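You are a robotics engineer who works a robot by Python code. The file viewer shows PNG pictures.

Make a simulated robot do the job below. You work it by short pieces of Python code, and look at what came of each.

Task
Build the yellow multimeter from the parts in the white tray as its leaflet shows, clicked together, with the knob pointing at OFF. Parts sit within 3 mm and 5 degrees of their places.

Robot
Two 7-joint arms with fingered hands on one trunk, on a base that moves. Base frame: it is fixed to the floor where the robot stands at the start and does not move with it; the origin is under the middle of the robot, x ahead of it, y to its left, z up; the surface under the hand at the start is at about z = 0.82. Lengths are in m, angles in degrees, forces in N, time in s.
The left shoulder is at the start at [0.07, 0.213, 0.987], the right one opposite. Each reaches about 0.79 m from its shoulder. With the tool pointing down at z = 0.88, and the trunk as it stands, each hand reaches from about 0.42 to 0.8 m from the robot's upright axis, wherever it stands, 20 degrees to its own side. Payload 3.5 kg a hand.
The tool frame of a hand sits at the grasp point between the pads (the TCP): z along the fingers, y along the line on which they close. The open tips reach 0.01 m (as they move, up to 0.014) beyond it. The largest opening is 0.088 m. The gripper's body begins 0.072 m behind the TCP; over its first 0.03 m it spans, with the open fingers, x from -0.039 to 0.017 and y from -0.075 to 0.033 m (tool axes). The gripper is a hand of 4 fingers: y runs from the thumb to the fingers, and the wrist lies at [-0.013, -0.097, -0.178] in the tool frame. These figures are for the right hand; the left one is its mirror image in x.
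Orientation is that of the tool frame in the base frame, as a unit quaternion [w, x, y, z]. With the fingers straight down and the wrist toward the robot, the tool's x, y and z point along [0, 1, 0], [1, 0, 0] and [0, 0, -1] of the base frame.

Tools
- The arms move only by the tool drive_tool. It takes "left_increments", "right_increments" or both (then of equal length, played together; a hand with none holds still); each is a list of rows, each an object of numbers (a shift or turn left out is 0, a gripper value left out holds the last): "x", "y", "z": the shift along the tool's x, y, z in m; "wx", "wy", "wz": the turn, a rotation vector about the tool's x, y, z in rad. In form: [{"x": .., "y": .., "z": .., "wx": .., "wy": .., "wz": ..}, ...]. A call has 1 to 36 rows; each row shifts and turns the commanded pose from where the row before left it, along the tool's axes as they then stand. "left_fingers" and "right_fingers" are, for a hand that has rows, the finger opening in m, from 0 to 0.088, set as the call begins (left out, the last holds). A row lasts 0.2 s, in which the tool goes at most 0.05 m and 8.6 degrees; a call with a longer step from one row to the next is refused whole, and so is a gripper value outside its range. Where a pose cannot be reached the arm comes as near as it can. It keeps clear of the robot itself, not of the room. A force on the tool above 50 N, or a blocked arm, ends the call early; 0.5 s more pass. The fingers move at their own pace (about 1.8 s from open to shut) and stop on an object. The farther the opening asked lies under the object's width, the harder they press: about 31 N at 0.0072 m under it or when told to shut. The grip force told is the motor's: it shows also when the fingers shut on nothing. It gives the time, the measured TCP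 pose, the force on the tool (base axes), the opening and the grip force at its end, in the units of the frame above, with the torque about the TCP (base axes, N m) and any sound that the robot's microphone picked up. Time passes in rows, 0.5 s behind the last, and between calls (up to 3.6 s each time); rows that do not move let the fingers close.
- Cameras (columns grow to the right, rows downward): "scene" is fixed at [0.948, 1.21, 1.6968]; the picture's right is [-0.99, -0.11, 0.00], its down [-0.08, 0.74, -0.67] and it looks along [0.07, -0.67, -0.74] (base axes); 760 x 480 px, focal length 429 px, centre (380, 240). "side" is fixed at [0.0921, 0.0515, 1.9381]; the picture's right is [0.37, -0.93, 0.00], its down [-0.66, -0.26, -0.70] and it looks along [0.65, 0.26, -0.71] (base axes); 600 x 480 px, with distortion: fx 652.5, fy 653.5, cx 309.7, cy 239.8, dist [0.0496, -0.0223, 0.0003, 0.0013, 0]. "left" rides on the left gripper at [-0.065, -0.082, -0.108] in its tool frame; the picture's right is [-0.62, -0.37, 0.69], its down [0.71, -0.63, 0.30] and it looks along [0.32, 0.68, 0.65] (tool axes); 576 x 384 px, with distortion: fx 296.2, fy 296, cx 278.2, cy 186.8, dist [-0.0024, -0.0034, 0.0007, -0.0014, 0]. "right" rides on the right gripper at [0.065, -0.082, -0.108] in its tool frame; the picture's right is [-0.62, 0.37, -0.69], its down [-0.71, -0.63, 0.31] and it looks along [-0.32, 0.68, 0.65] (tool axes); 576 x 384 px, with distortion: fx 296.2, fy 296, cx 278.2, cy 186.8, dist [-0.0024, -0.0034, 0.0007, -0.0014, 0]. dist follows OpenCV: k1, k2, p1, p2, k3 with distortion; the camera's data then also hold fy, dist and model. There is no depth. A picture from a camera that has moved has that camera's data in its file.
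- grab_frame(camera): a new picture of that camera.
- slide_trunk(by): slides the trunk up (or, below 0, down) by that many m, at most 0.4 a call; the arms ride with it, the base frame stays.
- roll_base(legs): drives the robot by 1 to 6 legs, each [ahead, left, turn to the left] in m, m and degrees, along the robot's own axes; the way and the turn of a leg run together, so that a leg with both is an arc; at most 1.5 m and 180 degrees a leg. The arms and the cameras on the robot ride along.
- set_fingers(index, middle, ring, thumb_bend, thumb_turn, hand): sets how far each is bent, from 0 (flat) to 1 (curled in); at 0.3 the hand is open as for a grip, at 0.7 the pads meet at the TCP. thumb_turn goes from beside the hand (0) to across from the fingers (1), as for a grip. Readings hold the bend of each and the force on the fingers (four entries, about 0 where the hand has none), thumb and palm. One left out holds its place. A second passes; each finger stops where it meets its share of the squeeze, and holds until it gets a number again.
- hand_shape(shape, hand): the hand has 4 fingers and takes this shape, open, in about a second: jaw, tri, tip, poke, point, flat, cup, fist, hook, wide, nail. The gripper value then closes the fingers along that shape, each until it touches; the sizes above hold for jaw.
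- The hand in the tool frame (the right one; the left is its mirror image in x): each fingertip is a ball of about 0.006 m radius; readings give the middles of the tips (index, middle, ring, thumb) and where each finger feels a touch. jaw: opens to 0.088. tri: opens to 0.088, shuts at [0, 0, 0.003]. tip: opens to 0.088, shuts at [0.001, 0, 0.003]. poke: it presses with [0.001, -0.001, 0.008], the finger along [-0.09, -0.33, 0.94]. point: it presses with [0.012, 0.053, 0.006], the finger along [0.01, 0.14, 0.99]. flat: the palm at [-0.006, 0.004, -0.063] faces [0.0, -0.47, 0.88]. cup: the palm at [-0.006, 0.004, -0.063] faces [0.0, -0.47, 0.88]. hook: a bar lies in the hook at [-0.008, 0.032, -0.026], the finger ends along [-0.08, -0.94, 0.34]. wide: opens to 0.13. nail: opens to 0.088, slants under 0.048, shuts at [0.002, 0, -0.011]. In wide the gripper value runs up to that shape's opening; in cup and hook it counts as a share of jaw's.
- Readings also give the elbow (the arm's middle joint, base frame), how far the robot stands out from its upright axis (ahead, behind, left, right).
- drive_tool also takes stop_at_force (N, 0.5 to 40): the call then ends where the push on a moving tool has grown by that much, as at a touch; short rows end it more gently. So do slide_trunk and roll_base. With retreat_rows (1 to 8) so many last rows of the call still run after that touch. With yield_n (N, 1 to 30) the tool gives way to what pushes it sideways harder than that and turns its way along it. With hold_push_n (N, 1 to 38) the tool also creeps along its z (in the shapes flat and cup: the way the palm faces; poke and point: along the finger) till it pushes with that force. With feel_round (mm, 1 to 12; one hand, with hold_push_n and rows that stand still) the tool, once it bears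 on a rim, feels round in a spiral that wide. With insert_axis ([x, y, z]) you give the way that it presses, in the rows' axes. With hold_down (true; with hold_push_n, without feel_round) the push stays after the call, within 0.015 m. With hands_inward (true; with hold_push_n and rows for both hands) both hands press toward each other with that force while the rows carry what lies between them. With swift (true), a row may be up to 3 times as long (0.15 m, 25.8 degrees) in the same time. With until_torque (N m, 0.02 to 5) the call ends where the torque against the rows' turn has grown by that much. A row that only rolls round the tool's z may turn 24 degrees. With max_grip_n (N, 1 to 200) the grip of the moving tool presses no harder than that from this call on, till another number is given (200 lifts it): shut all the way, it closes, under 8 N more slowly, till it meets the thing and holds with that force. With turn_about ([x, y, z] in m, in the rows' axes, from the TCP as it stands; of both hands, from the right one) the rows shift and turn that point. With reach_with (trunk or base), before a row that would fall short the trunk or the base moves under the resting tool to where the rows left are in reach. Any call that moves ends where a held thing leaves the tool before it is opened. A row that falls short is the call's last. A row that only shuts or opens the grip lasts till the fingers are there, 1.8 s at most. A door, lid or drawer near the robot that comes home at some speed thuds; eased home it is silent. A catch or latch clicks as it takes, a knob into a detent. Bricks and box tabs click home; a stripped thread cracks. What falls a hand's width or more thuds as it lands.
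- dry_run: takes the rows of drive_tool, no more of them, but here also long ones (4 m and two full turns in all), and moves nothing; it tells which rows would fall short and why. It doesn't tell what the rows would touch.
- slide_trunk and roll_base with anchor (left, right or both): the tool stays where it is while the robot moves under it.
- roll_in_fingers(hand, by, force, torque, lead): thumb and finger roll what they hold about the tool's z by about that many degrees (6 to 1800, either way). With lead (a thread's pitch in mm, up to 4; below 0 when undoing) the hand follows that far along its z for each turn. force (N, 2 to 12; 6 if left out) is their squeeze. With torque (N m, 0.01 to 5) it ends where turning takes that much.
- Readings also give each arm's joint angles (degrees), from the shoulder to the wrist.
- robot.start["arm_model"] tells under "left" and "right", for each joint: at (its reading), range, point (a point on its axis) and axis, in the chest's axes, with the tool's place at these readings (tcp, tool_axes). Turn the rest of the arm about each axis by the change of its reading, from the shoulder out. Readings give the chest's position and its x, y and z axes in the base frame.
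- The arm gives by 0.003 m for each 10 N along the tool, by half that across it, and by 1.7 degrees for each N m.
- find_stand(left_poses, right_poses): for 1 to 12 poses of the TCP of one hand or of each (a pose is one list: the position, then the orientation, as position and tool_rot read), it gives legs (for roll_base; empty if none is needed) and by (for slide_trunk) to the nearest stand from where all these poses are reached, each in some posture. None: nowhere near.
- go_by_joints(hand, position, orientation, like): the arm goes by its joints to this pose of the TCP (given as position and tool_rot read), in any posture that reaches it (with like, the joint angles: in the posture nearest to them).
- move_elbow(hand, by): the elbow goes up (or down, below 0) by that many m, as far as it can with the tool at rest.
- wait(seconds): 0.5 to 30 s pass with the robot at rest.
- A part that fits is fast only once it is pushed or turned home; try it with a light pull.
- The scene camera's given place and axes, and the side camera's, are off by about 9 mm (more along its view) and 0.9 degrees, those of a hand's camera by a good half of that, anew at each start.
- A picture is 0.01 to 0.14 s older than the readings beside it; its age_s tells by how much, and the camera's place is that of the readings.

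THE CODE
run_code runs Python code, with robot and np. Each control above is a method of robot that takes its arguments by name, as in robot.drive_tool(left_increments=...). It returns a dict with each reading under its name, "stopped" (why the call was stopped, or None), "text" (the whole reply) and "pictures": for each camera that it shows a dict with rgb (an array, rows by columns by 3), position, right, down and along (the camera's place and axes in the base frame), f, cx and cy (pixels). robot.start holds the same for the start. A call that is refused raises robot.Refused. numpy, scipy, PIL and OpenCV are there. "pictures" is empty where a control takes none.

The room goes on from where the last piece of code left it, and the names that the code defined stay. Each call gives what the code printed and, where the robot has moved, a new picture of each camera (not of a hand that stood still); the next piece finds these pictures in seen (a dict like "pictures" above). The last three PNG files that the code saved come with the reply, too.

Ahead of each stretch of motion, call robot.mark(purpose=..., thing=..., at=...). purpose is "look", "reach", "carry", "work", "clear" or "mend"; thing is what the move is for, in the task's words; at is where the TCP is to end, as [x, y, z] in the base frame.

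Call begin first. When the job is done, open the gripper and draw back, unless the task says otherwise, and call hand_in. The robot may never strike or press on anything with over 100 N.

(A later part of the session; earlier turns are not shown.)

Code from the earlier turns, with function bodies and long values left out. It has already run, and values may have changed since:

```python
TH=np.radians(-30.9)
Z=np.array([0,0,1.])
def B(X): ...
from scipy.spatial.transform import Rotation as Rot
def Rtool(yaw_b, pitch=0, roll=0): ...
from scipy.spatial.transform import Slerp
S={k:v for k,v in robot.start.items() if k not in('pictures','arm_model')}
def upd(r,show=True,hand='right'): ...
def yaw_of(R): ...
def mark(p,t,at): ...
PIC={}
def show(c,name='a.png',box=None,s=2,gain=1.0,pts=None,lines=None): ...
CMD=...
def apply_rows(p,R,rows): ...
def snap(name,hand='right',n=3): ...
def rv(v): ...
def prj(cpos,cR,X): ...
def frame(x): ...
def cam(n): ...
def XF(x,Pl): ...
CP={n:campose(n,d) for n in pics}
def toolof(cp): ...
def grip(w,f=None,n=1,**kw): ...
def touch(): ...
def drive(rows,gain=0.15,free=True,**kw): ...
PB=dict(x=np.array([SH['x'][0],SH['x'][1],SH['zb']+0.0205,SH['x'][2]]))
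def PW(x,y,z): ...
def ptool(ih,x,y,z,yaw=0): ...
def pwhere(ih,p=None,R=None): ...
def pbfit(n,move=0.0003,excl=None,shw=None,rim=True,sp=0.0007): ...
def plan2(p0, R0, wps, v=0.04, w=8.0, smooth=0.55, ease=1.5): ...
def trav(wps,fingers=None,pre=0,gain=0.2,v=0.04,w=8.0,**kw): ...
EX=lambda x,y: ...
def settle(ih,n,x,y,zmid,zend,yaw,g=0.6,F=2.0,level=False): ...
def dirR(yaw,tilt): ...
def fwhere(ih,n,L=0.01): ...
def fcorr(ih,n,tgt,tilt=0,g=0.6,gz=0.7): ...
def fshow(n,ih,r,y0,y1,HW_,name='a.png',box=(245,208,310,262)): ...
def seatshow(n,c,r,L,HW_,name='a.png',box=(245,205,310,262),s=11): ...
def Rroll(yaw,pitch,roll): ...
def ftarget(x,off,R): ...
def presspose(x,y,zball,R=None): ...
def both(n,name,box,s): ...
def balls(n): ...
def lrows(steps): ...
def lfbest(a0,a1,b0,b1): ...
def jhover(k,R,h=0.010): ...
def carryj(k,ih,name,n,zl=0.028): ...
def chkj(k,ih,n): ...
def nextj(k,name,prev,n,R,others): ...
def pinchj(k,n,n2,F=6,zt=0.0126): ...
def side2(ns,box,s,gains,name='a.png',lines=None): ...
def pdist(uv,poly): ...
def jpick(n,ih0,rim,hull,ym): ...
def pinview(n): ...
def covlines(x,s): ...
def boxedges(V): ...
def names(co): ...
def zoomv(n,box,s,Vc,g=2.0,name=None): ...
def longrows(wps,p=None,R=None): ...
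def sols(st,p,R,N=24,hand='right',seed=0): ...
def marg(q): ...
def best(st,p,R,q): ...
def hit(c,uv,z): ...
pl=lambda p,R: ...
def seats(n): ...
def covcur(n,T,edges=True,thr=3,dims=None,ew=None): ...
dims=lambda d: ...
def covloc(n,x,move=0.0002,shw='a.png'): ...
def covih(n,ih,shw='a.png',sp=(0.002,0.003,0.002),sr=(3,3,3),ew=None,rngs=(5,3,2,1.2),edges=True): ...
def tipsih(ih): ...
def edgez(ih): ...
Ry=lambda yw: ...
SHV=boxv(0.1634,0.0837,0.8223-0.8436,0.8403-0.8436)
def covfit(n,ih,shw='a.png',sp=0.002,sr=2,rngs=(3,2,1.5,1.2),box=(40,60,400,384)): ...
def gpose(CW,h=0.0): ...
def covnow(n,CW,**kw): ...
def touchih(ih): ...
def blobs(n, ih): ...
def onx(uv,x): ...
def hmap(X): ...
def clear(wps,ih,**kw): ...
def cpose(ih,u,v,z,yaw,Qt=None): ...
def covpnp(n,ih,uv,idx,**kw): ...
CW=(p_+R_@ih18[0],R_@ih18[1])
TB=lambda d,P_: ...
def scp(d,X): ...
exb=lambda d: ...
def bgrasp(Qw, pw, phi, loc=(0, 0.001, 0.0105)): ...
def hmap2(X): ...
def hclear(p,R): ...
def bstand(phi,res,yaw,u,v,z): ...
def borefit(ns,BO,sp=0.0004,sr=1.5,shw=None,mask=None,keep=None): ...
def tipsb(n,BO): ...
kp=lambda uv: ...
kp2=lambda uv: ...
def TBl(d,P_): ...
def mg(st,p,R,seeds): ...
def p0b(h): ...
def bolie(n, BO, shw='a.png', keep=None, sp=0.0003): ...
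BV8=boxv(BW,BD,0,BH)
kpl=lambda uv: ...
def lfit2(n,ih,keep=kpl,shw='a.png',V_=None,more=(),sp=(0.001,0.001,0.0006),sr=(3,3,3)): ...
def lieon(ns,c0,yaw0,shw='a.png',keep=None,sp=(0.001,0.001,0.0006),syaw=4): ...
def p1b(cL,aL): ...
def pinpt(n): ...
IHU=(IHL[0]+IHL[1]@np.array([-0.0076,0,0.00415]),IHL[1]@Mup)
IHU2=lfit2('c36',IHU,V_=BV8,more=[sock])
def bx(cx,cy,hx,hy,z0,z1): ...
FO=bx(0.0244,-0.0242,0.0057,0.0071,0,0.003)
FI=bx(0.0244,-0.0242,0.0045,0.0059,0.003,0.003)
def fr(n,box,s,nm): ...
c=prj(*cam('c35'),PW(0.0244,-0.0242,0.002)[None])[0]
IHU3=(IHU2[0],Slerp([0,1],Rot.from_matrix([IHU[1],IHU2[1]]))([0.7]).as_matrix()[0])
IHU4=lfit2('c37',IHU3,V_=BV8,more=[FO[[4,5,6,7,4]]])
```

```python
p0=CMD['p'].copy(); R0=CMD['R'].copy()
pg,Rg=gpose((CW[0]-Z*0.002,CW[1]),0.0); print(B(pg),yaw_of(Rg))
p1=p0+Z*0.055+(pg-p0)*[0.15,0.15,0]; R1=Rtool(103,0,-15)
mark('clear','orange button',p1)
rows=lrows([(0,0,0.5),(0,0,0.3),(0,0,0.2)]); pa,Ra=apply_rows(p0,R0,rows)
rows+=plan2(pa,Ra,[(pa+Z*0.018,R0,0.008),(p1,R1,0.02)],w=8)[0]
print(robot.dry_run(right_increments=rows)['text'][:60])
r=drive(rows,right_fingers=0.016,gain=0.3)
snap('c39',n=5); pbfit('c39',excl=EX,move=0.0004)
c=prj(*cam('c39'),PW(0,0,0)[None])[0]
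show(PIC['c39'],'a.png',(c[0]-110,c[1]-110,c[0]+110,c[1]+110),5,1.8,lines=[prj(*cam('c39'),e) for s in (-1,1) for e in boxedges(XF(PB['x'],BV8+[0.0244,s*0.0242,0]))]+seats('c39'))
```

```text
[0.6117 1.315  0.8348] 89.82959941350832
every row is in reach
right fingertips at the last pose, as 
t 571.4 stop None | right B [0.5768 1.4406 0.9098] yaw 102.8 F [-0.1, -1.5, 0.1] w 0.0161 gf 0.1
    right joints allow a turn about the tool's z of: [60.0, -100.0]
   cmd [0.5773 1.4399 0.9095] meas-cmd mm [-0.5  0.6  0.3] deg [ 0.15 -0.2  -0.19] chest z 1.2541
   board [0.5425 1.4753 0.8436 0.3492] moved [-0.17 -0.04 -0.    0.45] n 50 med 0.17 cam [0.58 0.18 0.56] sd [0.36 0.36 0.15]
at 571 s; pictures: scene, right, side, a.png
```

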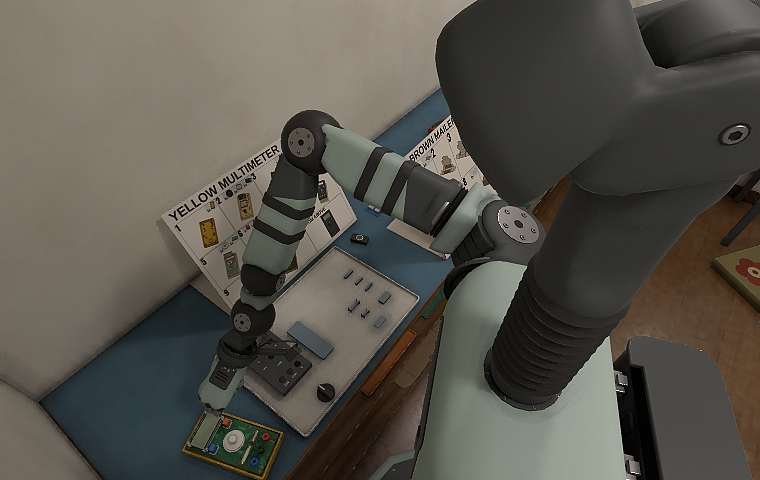

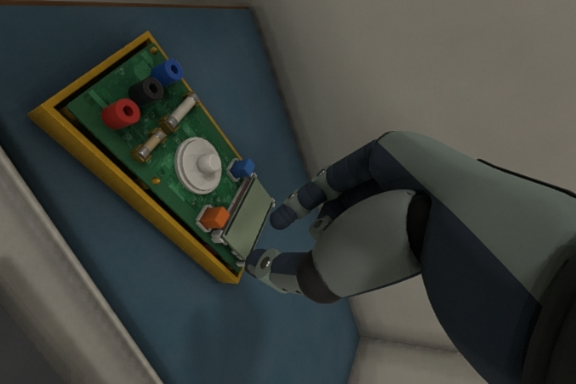

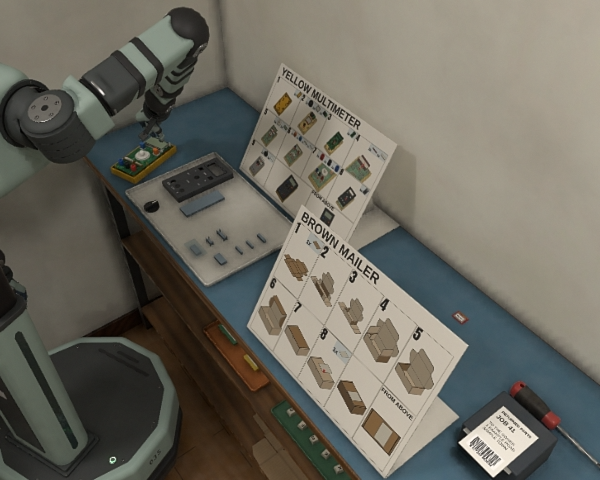

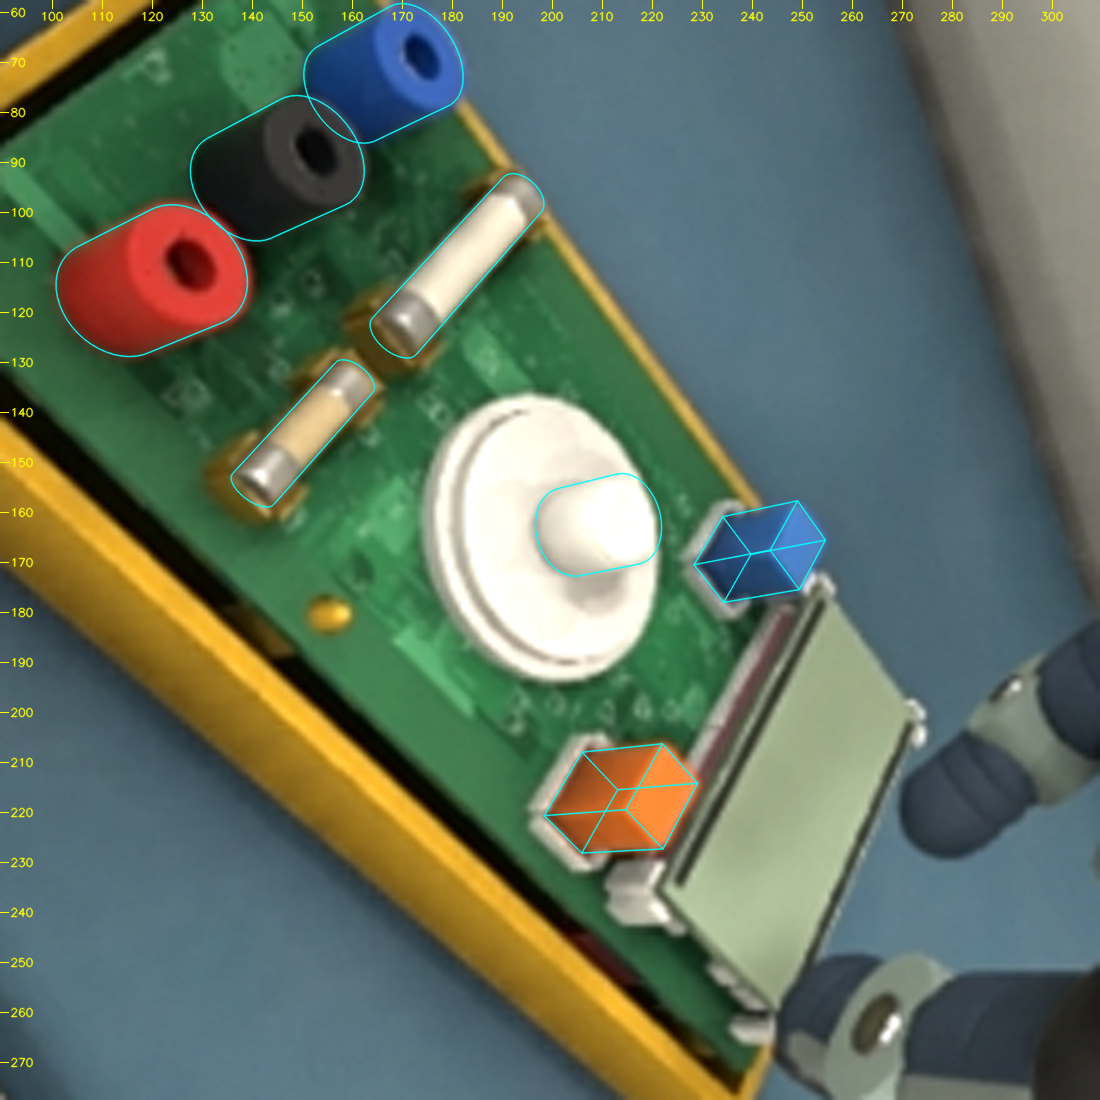

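```python
CW0=(CW[0]-Z*0.002,rv([0,0,TH]))
print(B(CW0[0]), np.degrees(Rot.from_matrix(rv([0,0,TH]).T@CW[1]).as_rotvec()))
pg,Rg=gpose(CW0,0.026)
mark('reach','cover',gpose(CW0,0)[0])
upd(robot.hand_shape(shape='wide',hand='right'))
r=trav([(pg+Z*0.025+(CMD['p']-pg)*[0.15,0.15,0],Rg,0.03),(pg,Rg,0.012)],fingers=0.095,gain=0.3,max_grip_n=8)
print(S['right_fingertips'])
snap('c40',n=5); xc=covloc('c40',np.r_[B(CW0[0])[:2],0.8248,0.0],move=0.002); print(xc)
```

```text
[0.6147 1.3134 0.8249] [-0.5197 -0.4037 -0.1757]
t 572.3 stop None | right B [0.5766 1.4406 0.9094] yaw 102.8 F [-1.1, 0.7, 0.1] w 0.1264 gf 0.0
t 574.3 stop None | right B [0.612  1.3136 0.8608] yaw 90.2 F [0.0, 0.1, -0.5] w 0.094 gf 0.1
    right joints allow a turn about the tool's z of: [300.0, -140.0]
   cmd [0.6117 1.3149 0.8609] meas-cmd mm [ 0.2 -1.2 -0.1] deg [0.03 0.06 0.16] chest z 1.2527
[[0.0057, 0.0536, 0.0009], [-0.0085, 0.0525, 0.0015], [-0.0229, 0.0542, -0.0025], [-0.0001, -0.0537, 0.0002]]
  fit c40 n 164 med|e| 0.16 rms 0.39
[[ -8.9  54.6  36.3]
 [  5.3  53.5  35.6]
 [ 19.7  55.2  39.5]
 [ -2.6 -52.7  33.7]] []
seen-cmd [-0.5  0.  -0.5] yaw 90.08
[ 0.6143  1.3135  0.8248 -0.0031]
at 574 s; pictures: scene, right, side, a.png
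```

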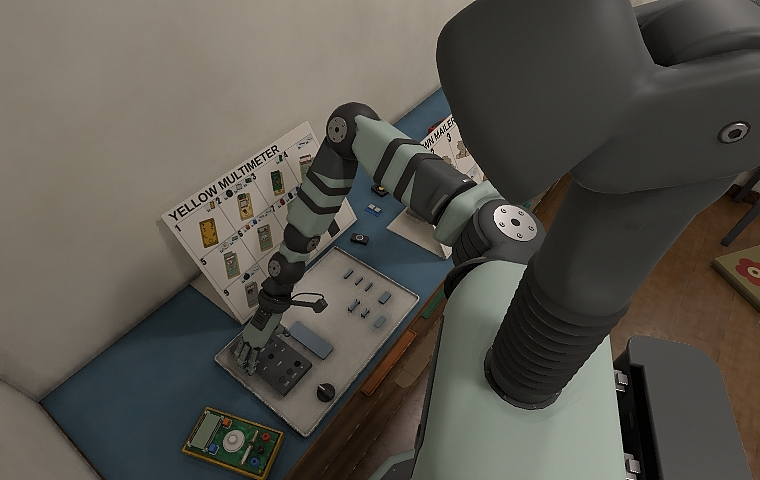

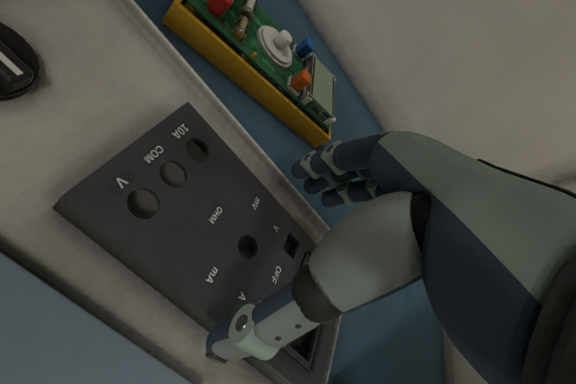

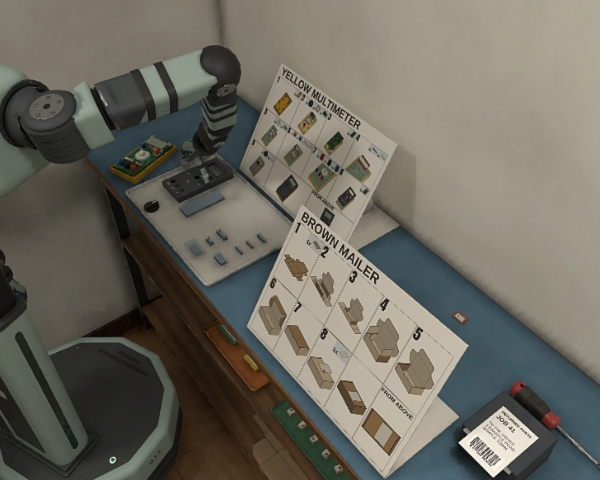

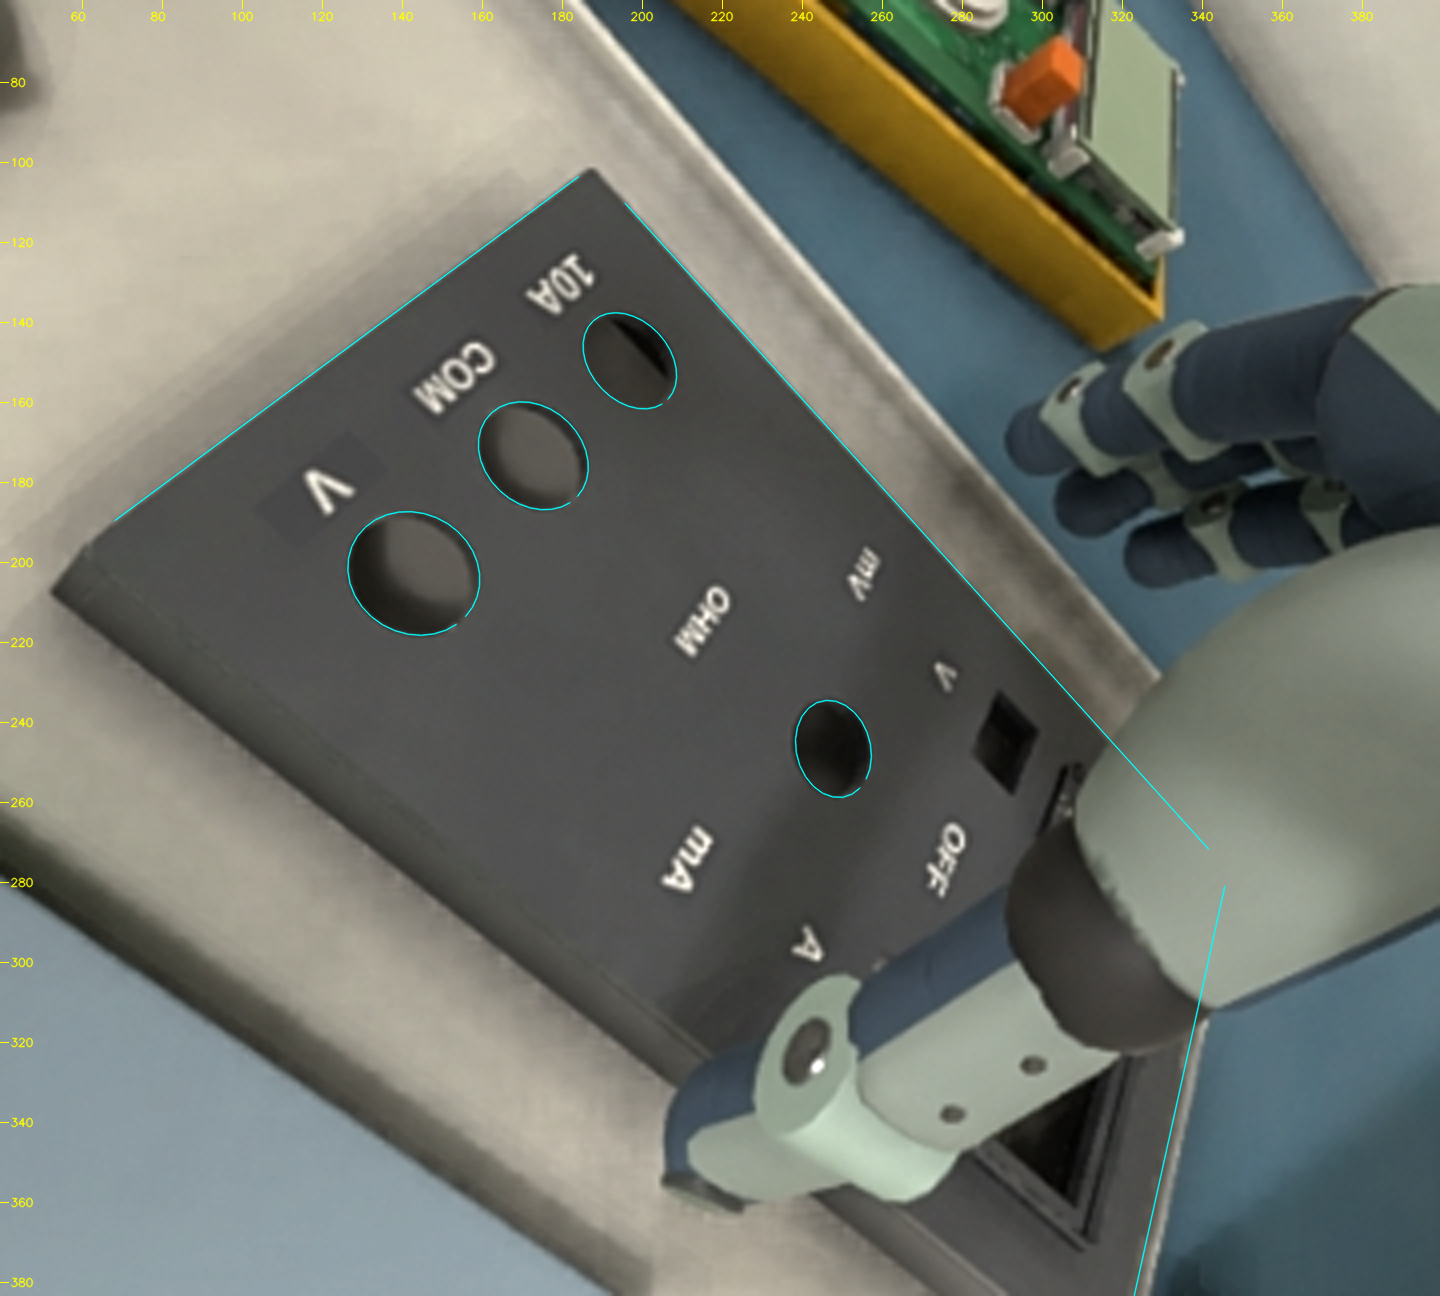

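```python
r=drive(lrows([(0,0,-d) for d in (4,6,5,4,3,2,1.5)]),free=False,stop_at_force=3)
snap('c41',n=5); xc=covloc('c41',xc,move=0.0003); print(xc)
```

```text
t 576.1 stop None | right B [0.612  1.3154 0.8354] yaw 90.3 F [0.3, 0.0, 0.7] w 0.094 gf 0.0
    right joints allow a turn about the tool's z of: [270.0, -140.0]
   cmd [0.6118 1.3145 0.8354] meas-cmd mm [0.2 0.9 0. ] deg [0.02 0.04 0.22] chest z 1.2527
  fit c41 n 146 med|e| 0.10 rms 0.22
[[ -9.   55.1  10.4]
 [  5.2  54.1   9.7]
 [ 19.6  55.7  13.8]
 [ -3.  -52.2   8.2]] []
seen-cmd [-0.8  0.6 -0.7] yaw 90.13
[ 0.6143  1.3135  0.8248 -0.0001]
at 576 s; pictures: scene, right, side, a.png
```

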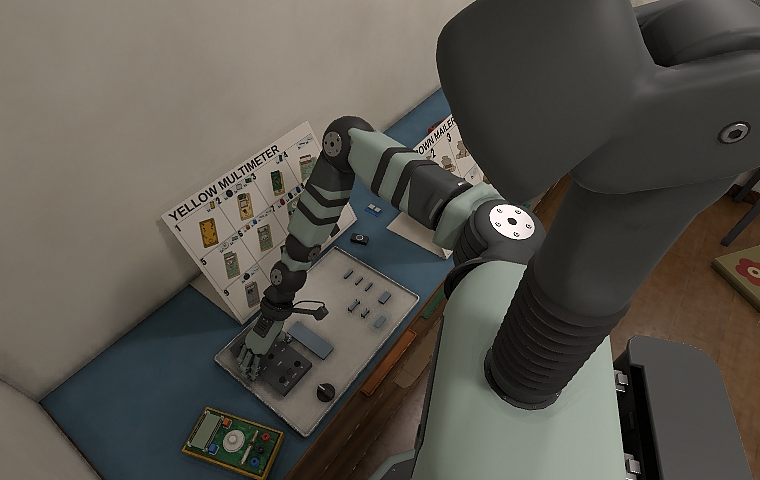

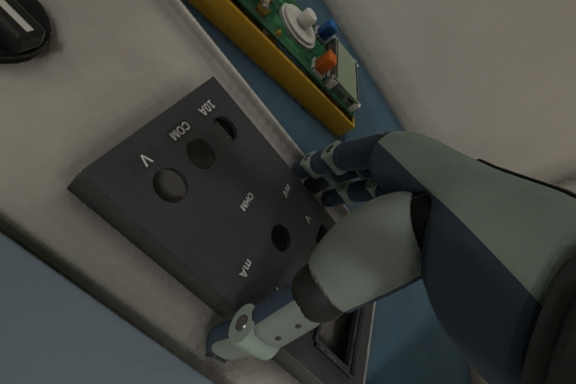

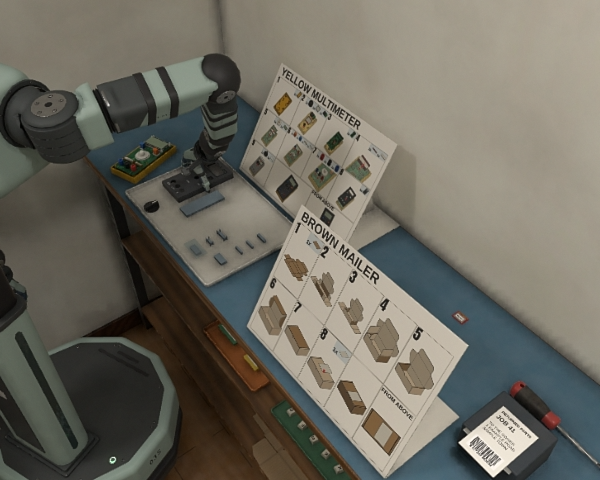

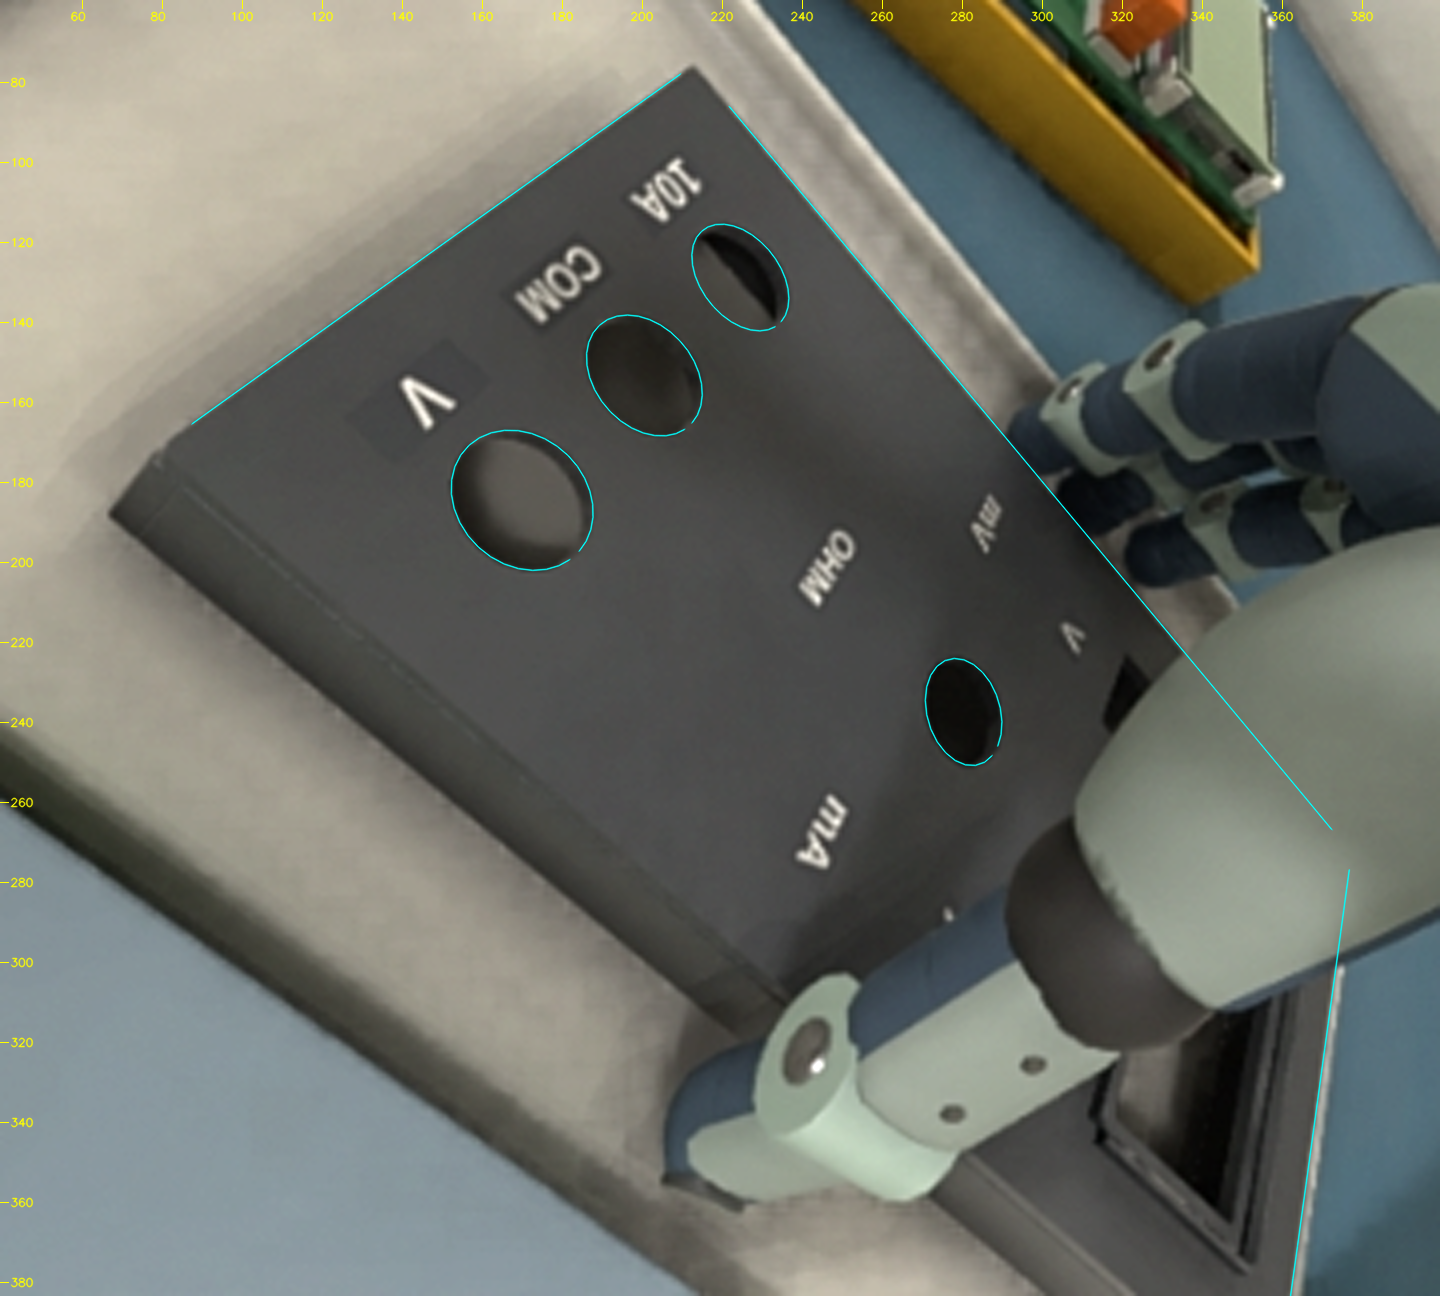

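```python
r=grip(0.06,7.8,n=6)
CW1=frame(xc)
IC=covnow('c42',CW1); print(touchih(IC)); print(edgez(IC))
```

```text
t 578.0 stop None | right B [0.6118 1.315  0.8357] yaw 90.2 F [0.1, 0.4, 1.9] w 0.0822 gf 7.9
    right joints allow a turn about the tool's z of: [270.0, -140.0]
   cmd [0.6118 1.3145 0.8354] meas-cmd mm [0.  0.6 0.3] deg [-0.09  0.01  0.11] chest z 1.2527
   tips [[0.0049, 0.0459, 0.0033], [-0.0087, 0.0451, 0.0041], [-0.0229, 0.0457, -0.0001], [-0.0002, -0.0495, 0.0014]] ff [5.4, 1.8, 1.2, 0.1, 8.8, 0.0]
  fit c42 n 172 med|e| 0.19 rms 0.32
   in tool [-2.84 -2.45 10.35] [0.25 0.23 0.45] sd [0.03 0.06 0.06] [0.09 0.05 0.04]
[[ -8.3  48.    8.5]
 [  5.4  47.4   7.7]
 [ 19.5  48.   12. ]
 [ -2.2 -47.3   7.5]] ['right_touch: [[0.0062, 0.0402, -0.0037], [-0.0088, 0.0399, 0.0032], [-0.0237, 0.0397, -0.0003], [0.0003, -0.0433, -0.0043]]']
[[-9.5, 42.1, 15.3], [5.5, 42.2, 8.4], [20.4, 42.0, 12.0], [-2.8, -41.3, 13.4]]
[-5.89 -3.39 -4.94 -4.35]
at 578 s; pictures: scene, right, side, a.png
```

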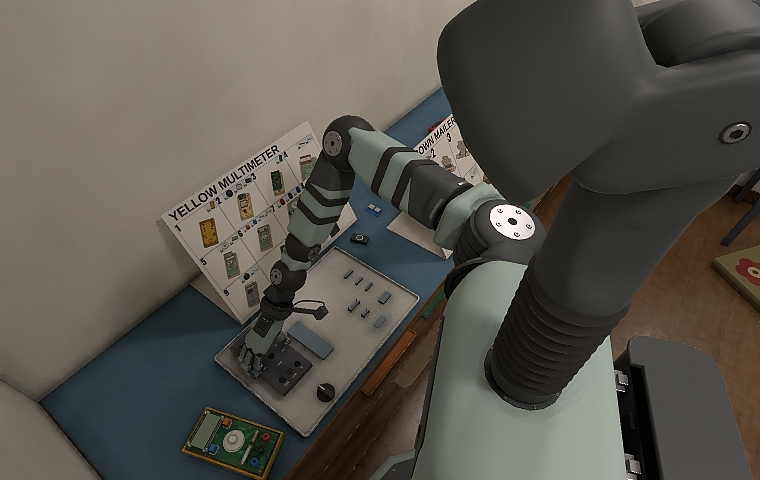

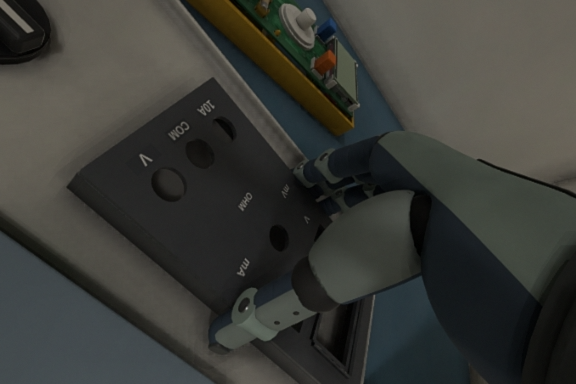

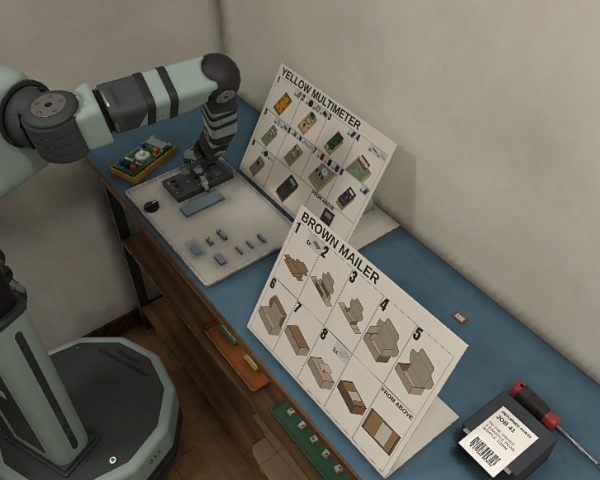

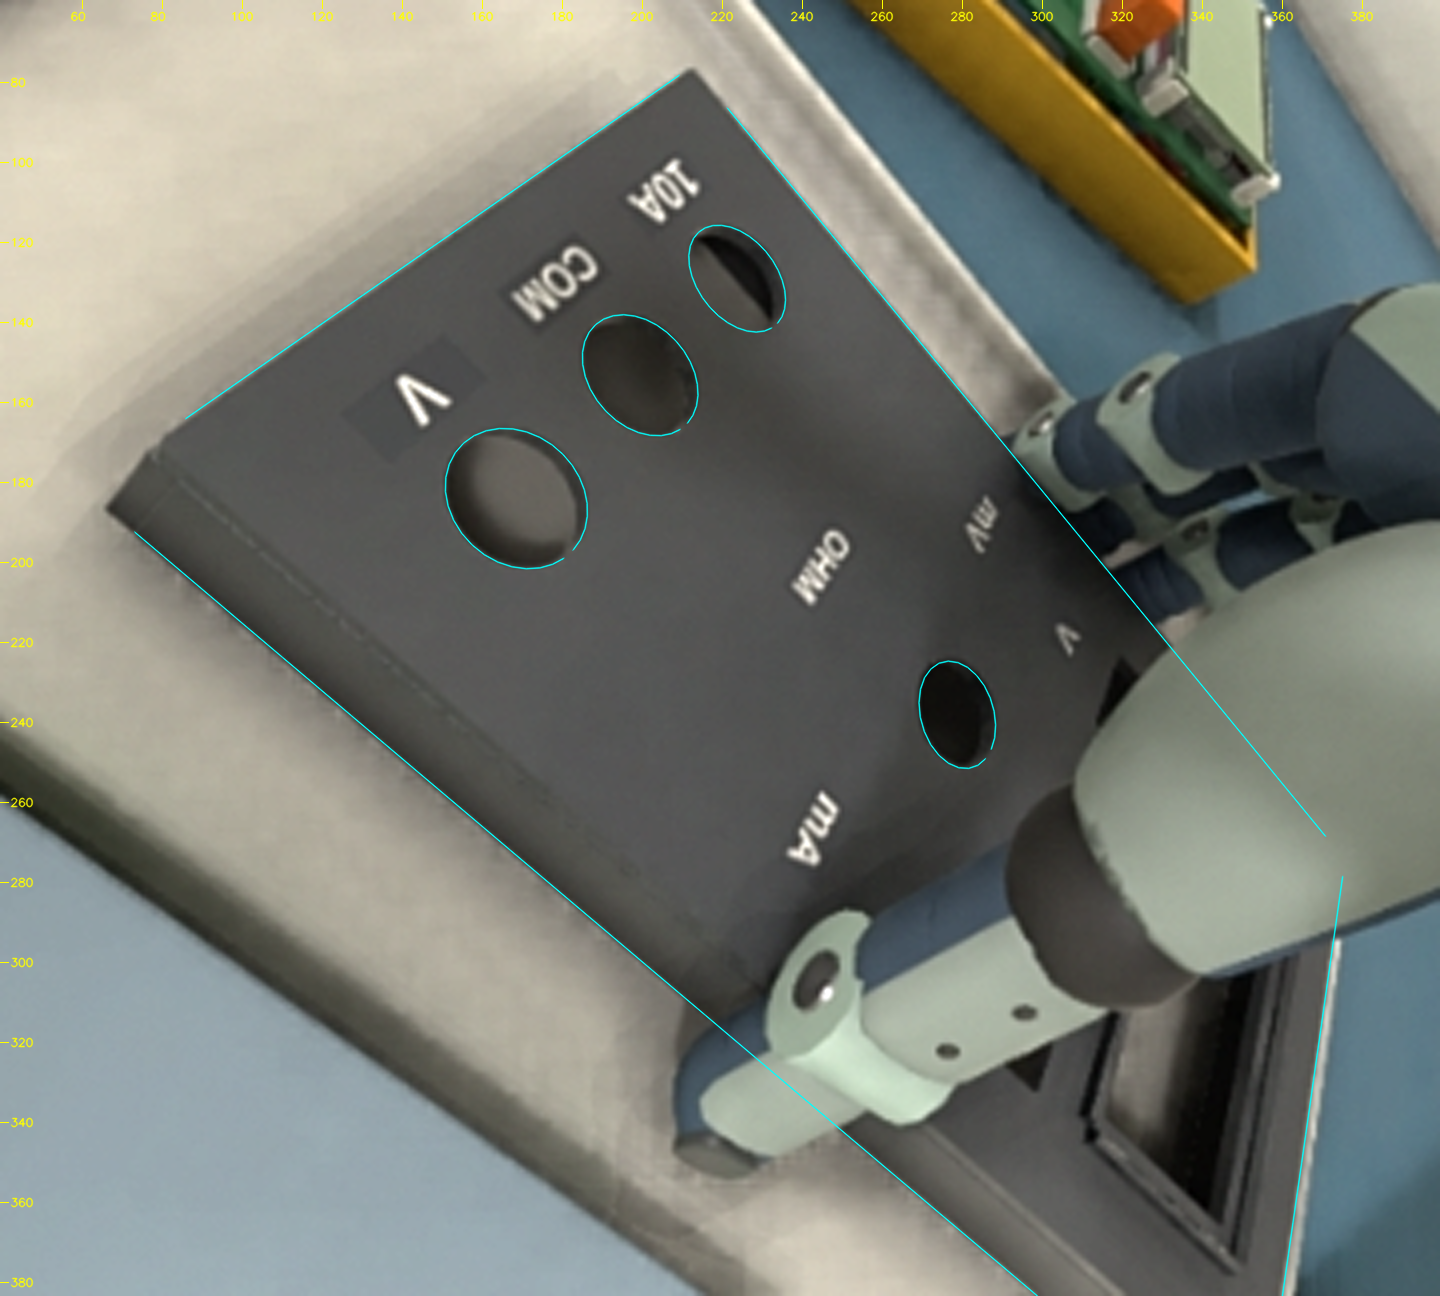

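```python
mark('carry','cover',ptool(IC,0,0,-0.0033,0)[0])
r=drive(lrows([(0,0,d) for d in (2,4,6,6,4)]),gain=0.2)
snap('c43',n=5); IC2=covfit('c43',IC,rngs=(5,3,2,1.5,1.2)); print(tipsih(IC2)); print(touchih(IC2),S['right_finger forces']); print(edgez(IC2))
```

```text
t 579.4 stop None | right B [0.6123 1.3164 0.8591] yaw 90.0 F [-0.1, 0.4, -0.3] w 0.0812 gf 7.6
    right joints allow a turn about the tool's z of: [300.0, -140.0]
   cmd [0.6118 1.3145 0.8574] meas-cmd mm [0.5 1.9 1.7] deg [0.02 0.05 0.  ] chest z 1.2527
  fit c43 n 166 med|e| 0.19 rms 0.29
   in tool [-2.99 -1.96 11.08] [-1.19 -0.07 -0.02] sd [0.03 0.06 0.06] [0.1  0.05 0.04]
[[ -7.9  46.5   8.5]
 [  4.8  46.2   8.3]
 [ 19.4  47.7  11.7]
 [ -2.4 -47.7   9.2]]
[[-7.7, 42.9, 14.8], [4.7, 43.4, 8.6], [19.6, 42.7, 11.8], [-2.5, -41.1, 15.0]] [4.2, 2.0, 1.6, 0.0, 7.2, 0.0]
[-4.3  -3.54 -4.13 -3.71]
at 579 s; pictures: scene, right, side, a.png
```

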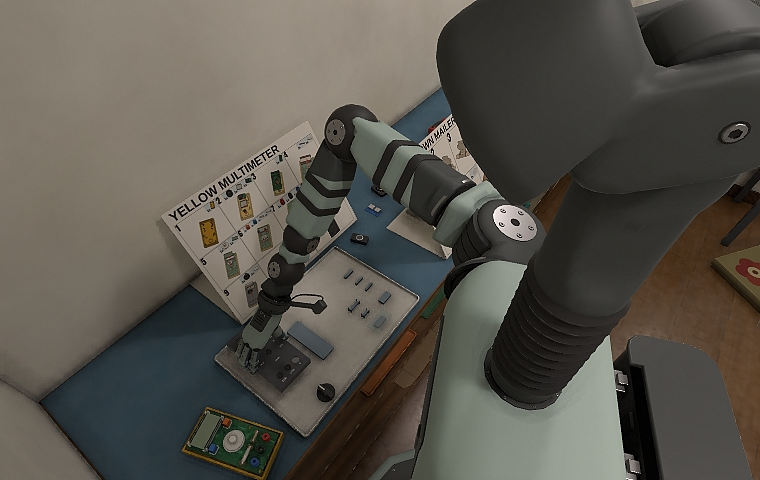

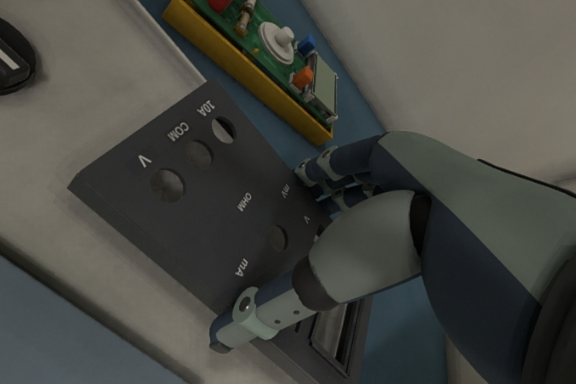

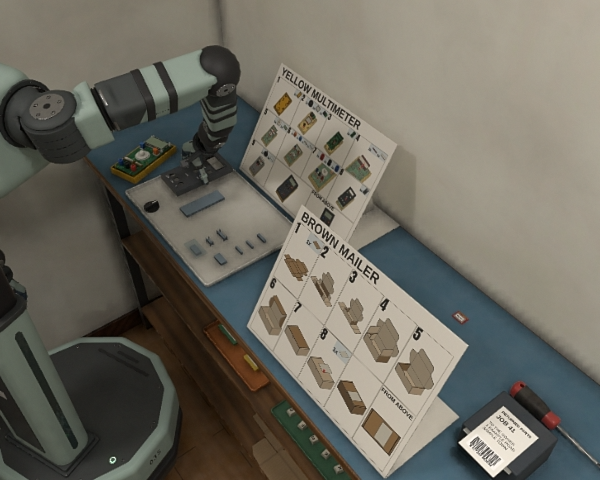

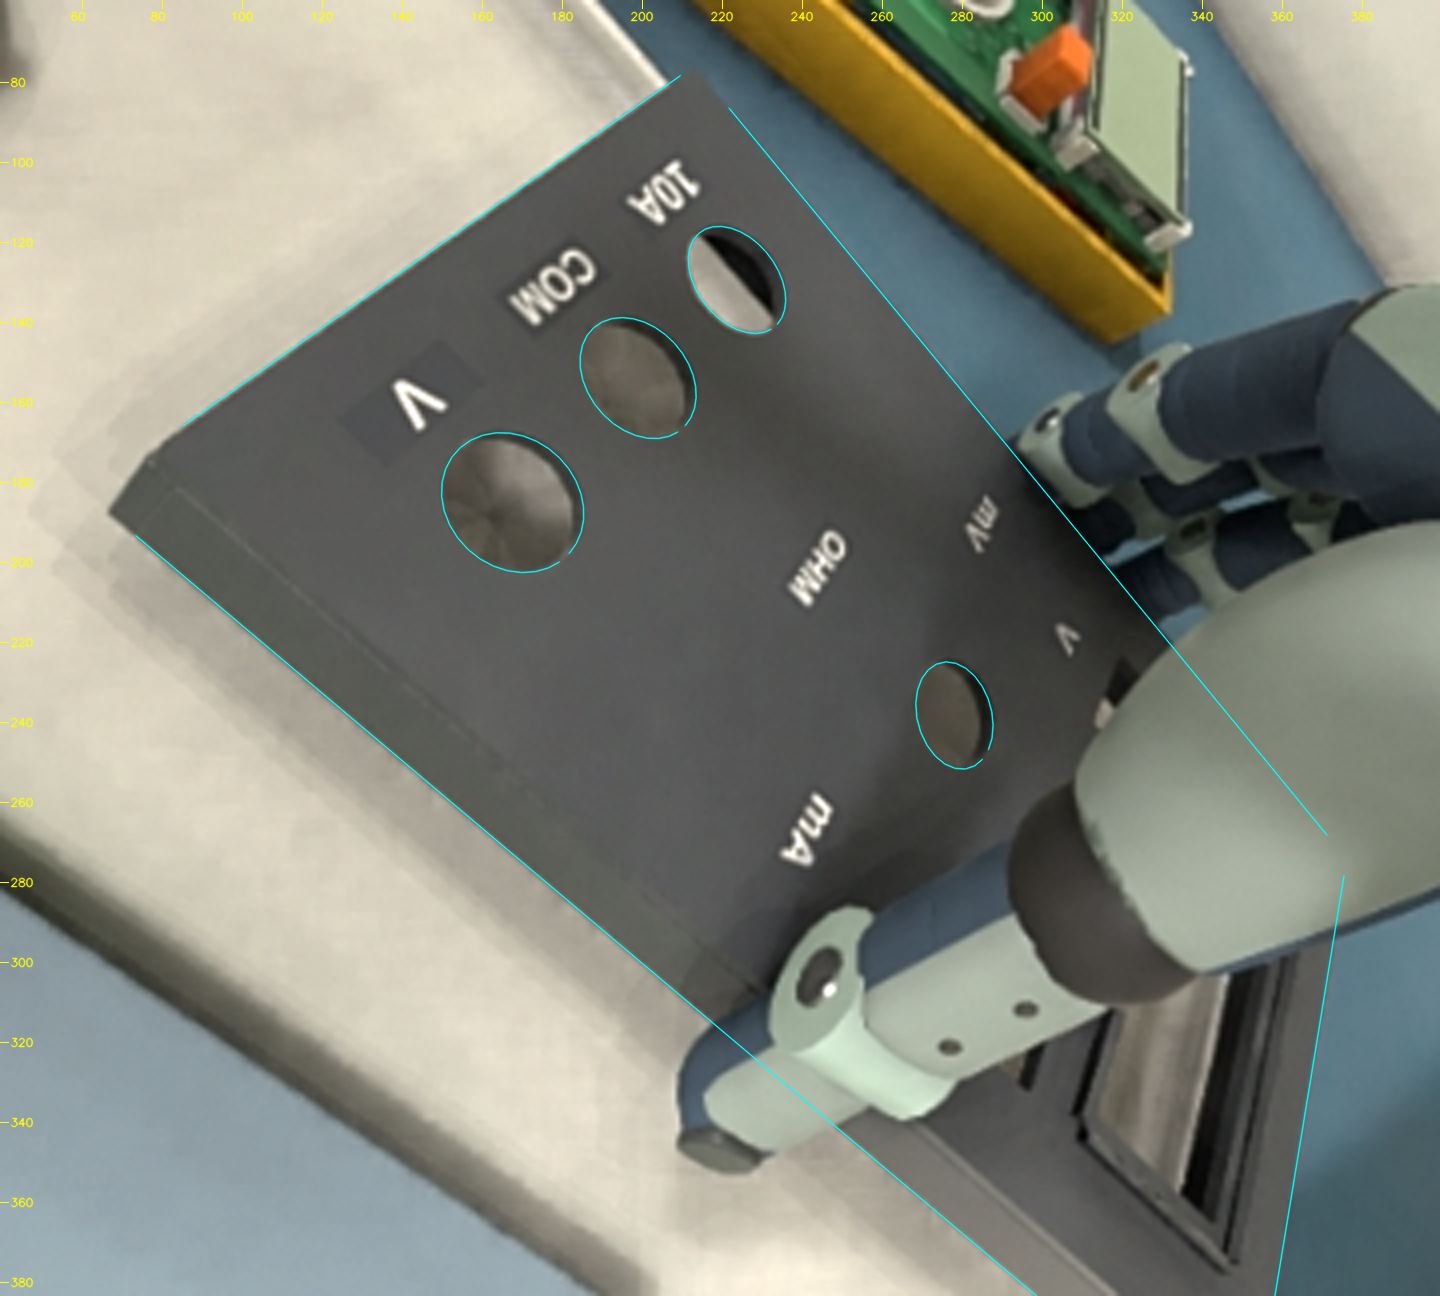

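```python
LASTN='c43'
ph,Rh=ptool(IC2,0,0,0.0215,0); p0=CMD['p'].copy(); R0=CMD['R'].copy()
sl=Slerp([0,1],Rot.from_matrix([R0,Rh]))
wps=[(p0+Z*0.026+(ph-p0)*[0.12,0.12,0],sl([0.1]).as_matrix()[0],0.012),(ph+Z*0.011-(ph-p0)*[0.06,0.06,0],Rh,0.022),(ph,Rh,0.006)]
clear(wps,IC2,w=4)
rows=plan2(p0,R0,wps,w=4)[0]; print(len(rows),robot.dry_run(right_increments=rows)['text'][:50])
```

```text
Traceback (most recent call last):
  File "code358", line 5, in <module>
    clear(wps,IC2,w=4)
    ~~~~~^^^^^^^^^^^^^
  File "code314", line 16, in clear
    _,Pn,Rn=plan2(CMD['p'],CMD['R'],wps,**kw); e=toolof(CP[LASTN])[0]-CMD['p']; o=[]
                                                        ~~^^^^^^^
KeyError: 'c43'
at 579 s; pictures: none, as the robot has not moved
```

```python
CP['c43']=cam('c43')
print((B(toolof(CP['c43'])[0]-CMD['p'])*1e3).round(1))
clear(wps,IC2,w=4)
rows=plan2(p0,R0,wps,w=4)[0]; print(len(rows),robot.dry_run(right_increments=rows)['text'][:50])
```

```text
[0.1 1.6 1.4]
   clearance mm [22. 25. 34. 42. 41. 42. 43. 32. 16. 16. 17. 15. 11.  7.  6.]
14 every row is in reach
right fingertips at the last
at 579 s; pictures: scene, side
```

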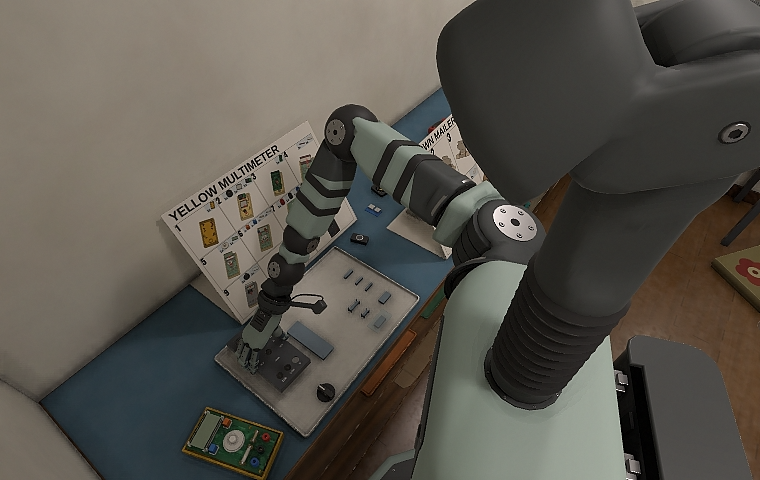

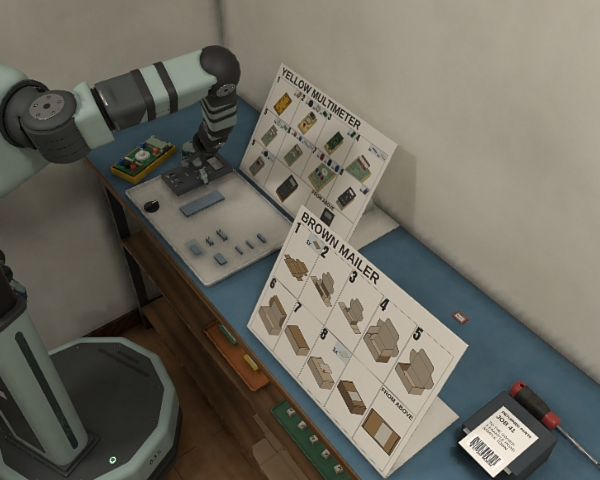

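```python
r=drive(rows,gain=0.2)
snap('c44',n=5); IC3=covfit('c44',IC2,rngs=(5,3,2,1.5,1.2)); print(tipsih(IC3)); print(touchih(IC3),S['right_finger forces']); print(edgez(IC3))
pwhere(IC3,*toolof(cam('c44')))
show(PIC['c44'],'b.png',(20,40,420,384),3.6,1.7,lines=[prj(*cam('c44'),e) for e in boxedges(XF(PB['x'],SHV))])
```

```text
t 582.6 stop None | right B [0.5383 1.4753 0.8761] yaw 110.5 F [-0.8, 0.0, -0.6] w 0.0809 gf 7.7
    right joints allow a turn about the tool's z of: [130.0, -110.0]
   cmd [0.539  1.476  0.8762] meas-cmd mm [-0.8 -0.7 -0.1] deg [ 0.07  0.01 -0.11] chest z 1.2523
  fit c44 n 185 med|e| 0.19 rms 0.34
   in tool [-2.6  -1.66 11.17] [-0.28  1.02  0.04] sd [0.03 0.06 0.06] [0.09 0.05 0.04]
[[ -7.6  46.2   8.2]
 [  5.1  46.    8.3]
 [ 19.6  47.5  11.9]
 [ -2.8 -48.    9.1]]
[[-9.3, 42.6, 14.3], [6.0, 41.7, 8.5], [19.8, 42.7, 11.1], [-2.7, -41.2, 13.8]] [3.8, 2.2, 1.8, 0.0, 7.4, 0.0]
[-4.01 -3.64 -5.47 -2.18]
   part on board mm [-1.53  0.57 21.18] rpy [ 0.3   0.96 -0.11]
at 583 s; pictures: scene, right, side, a.png, b.png
```

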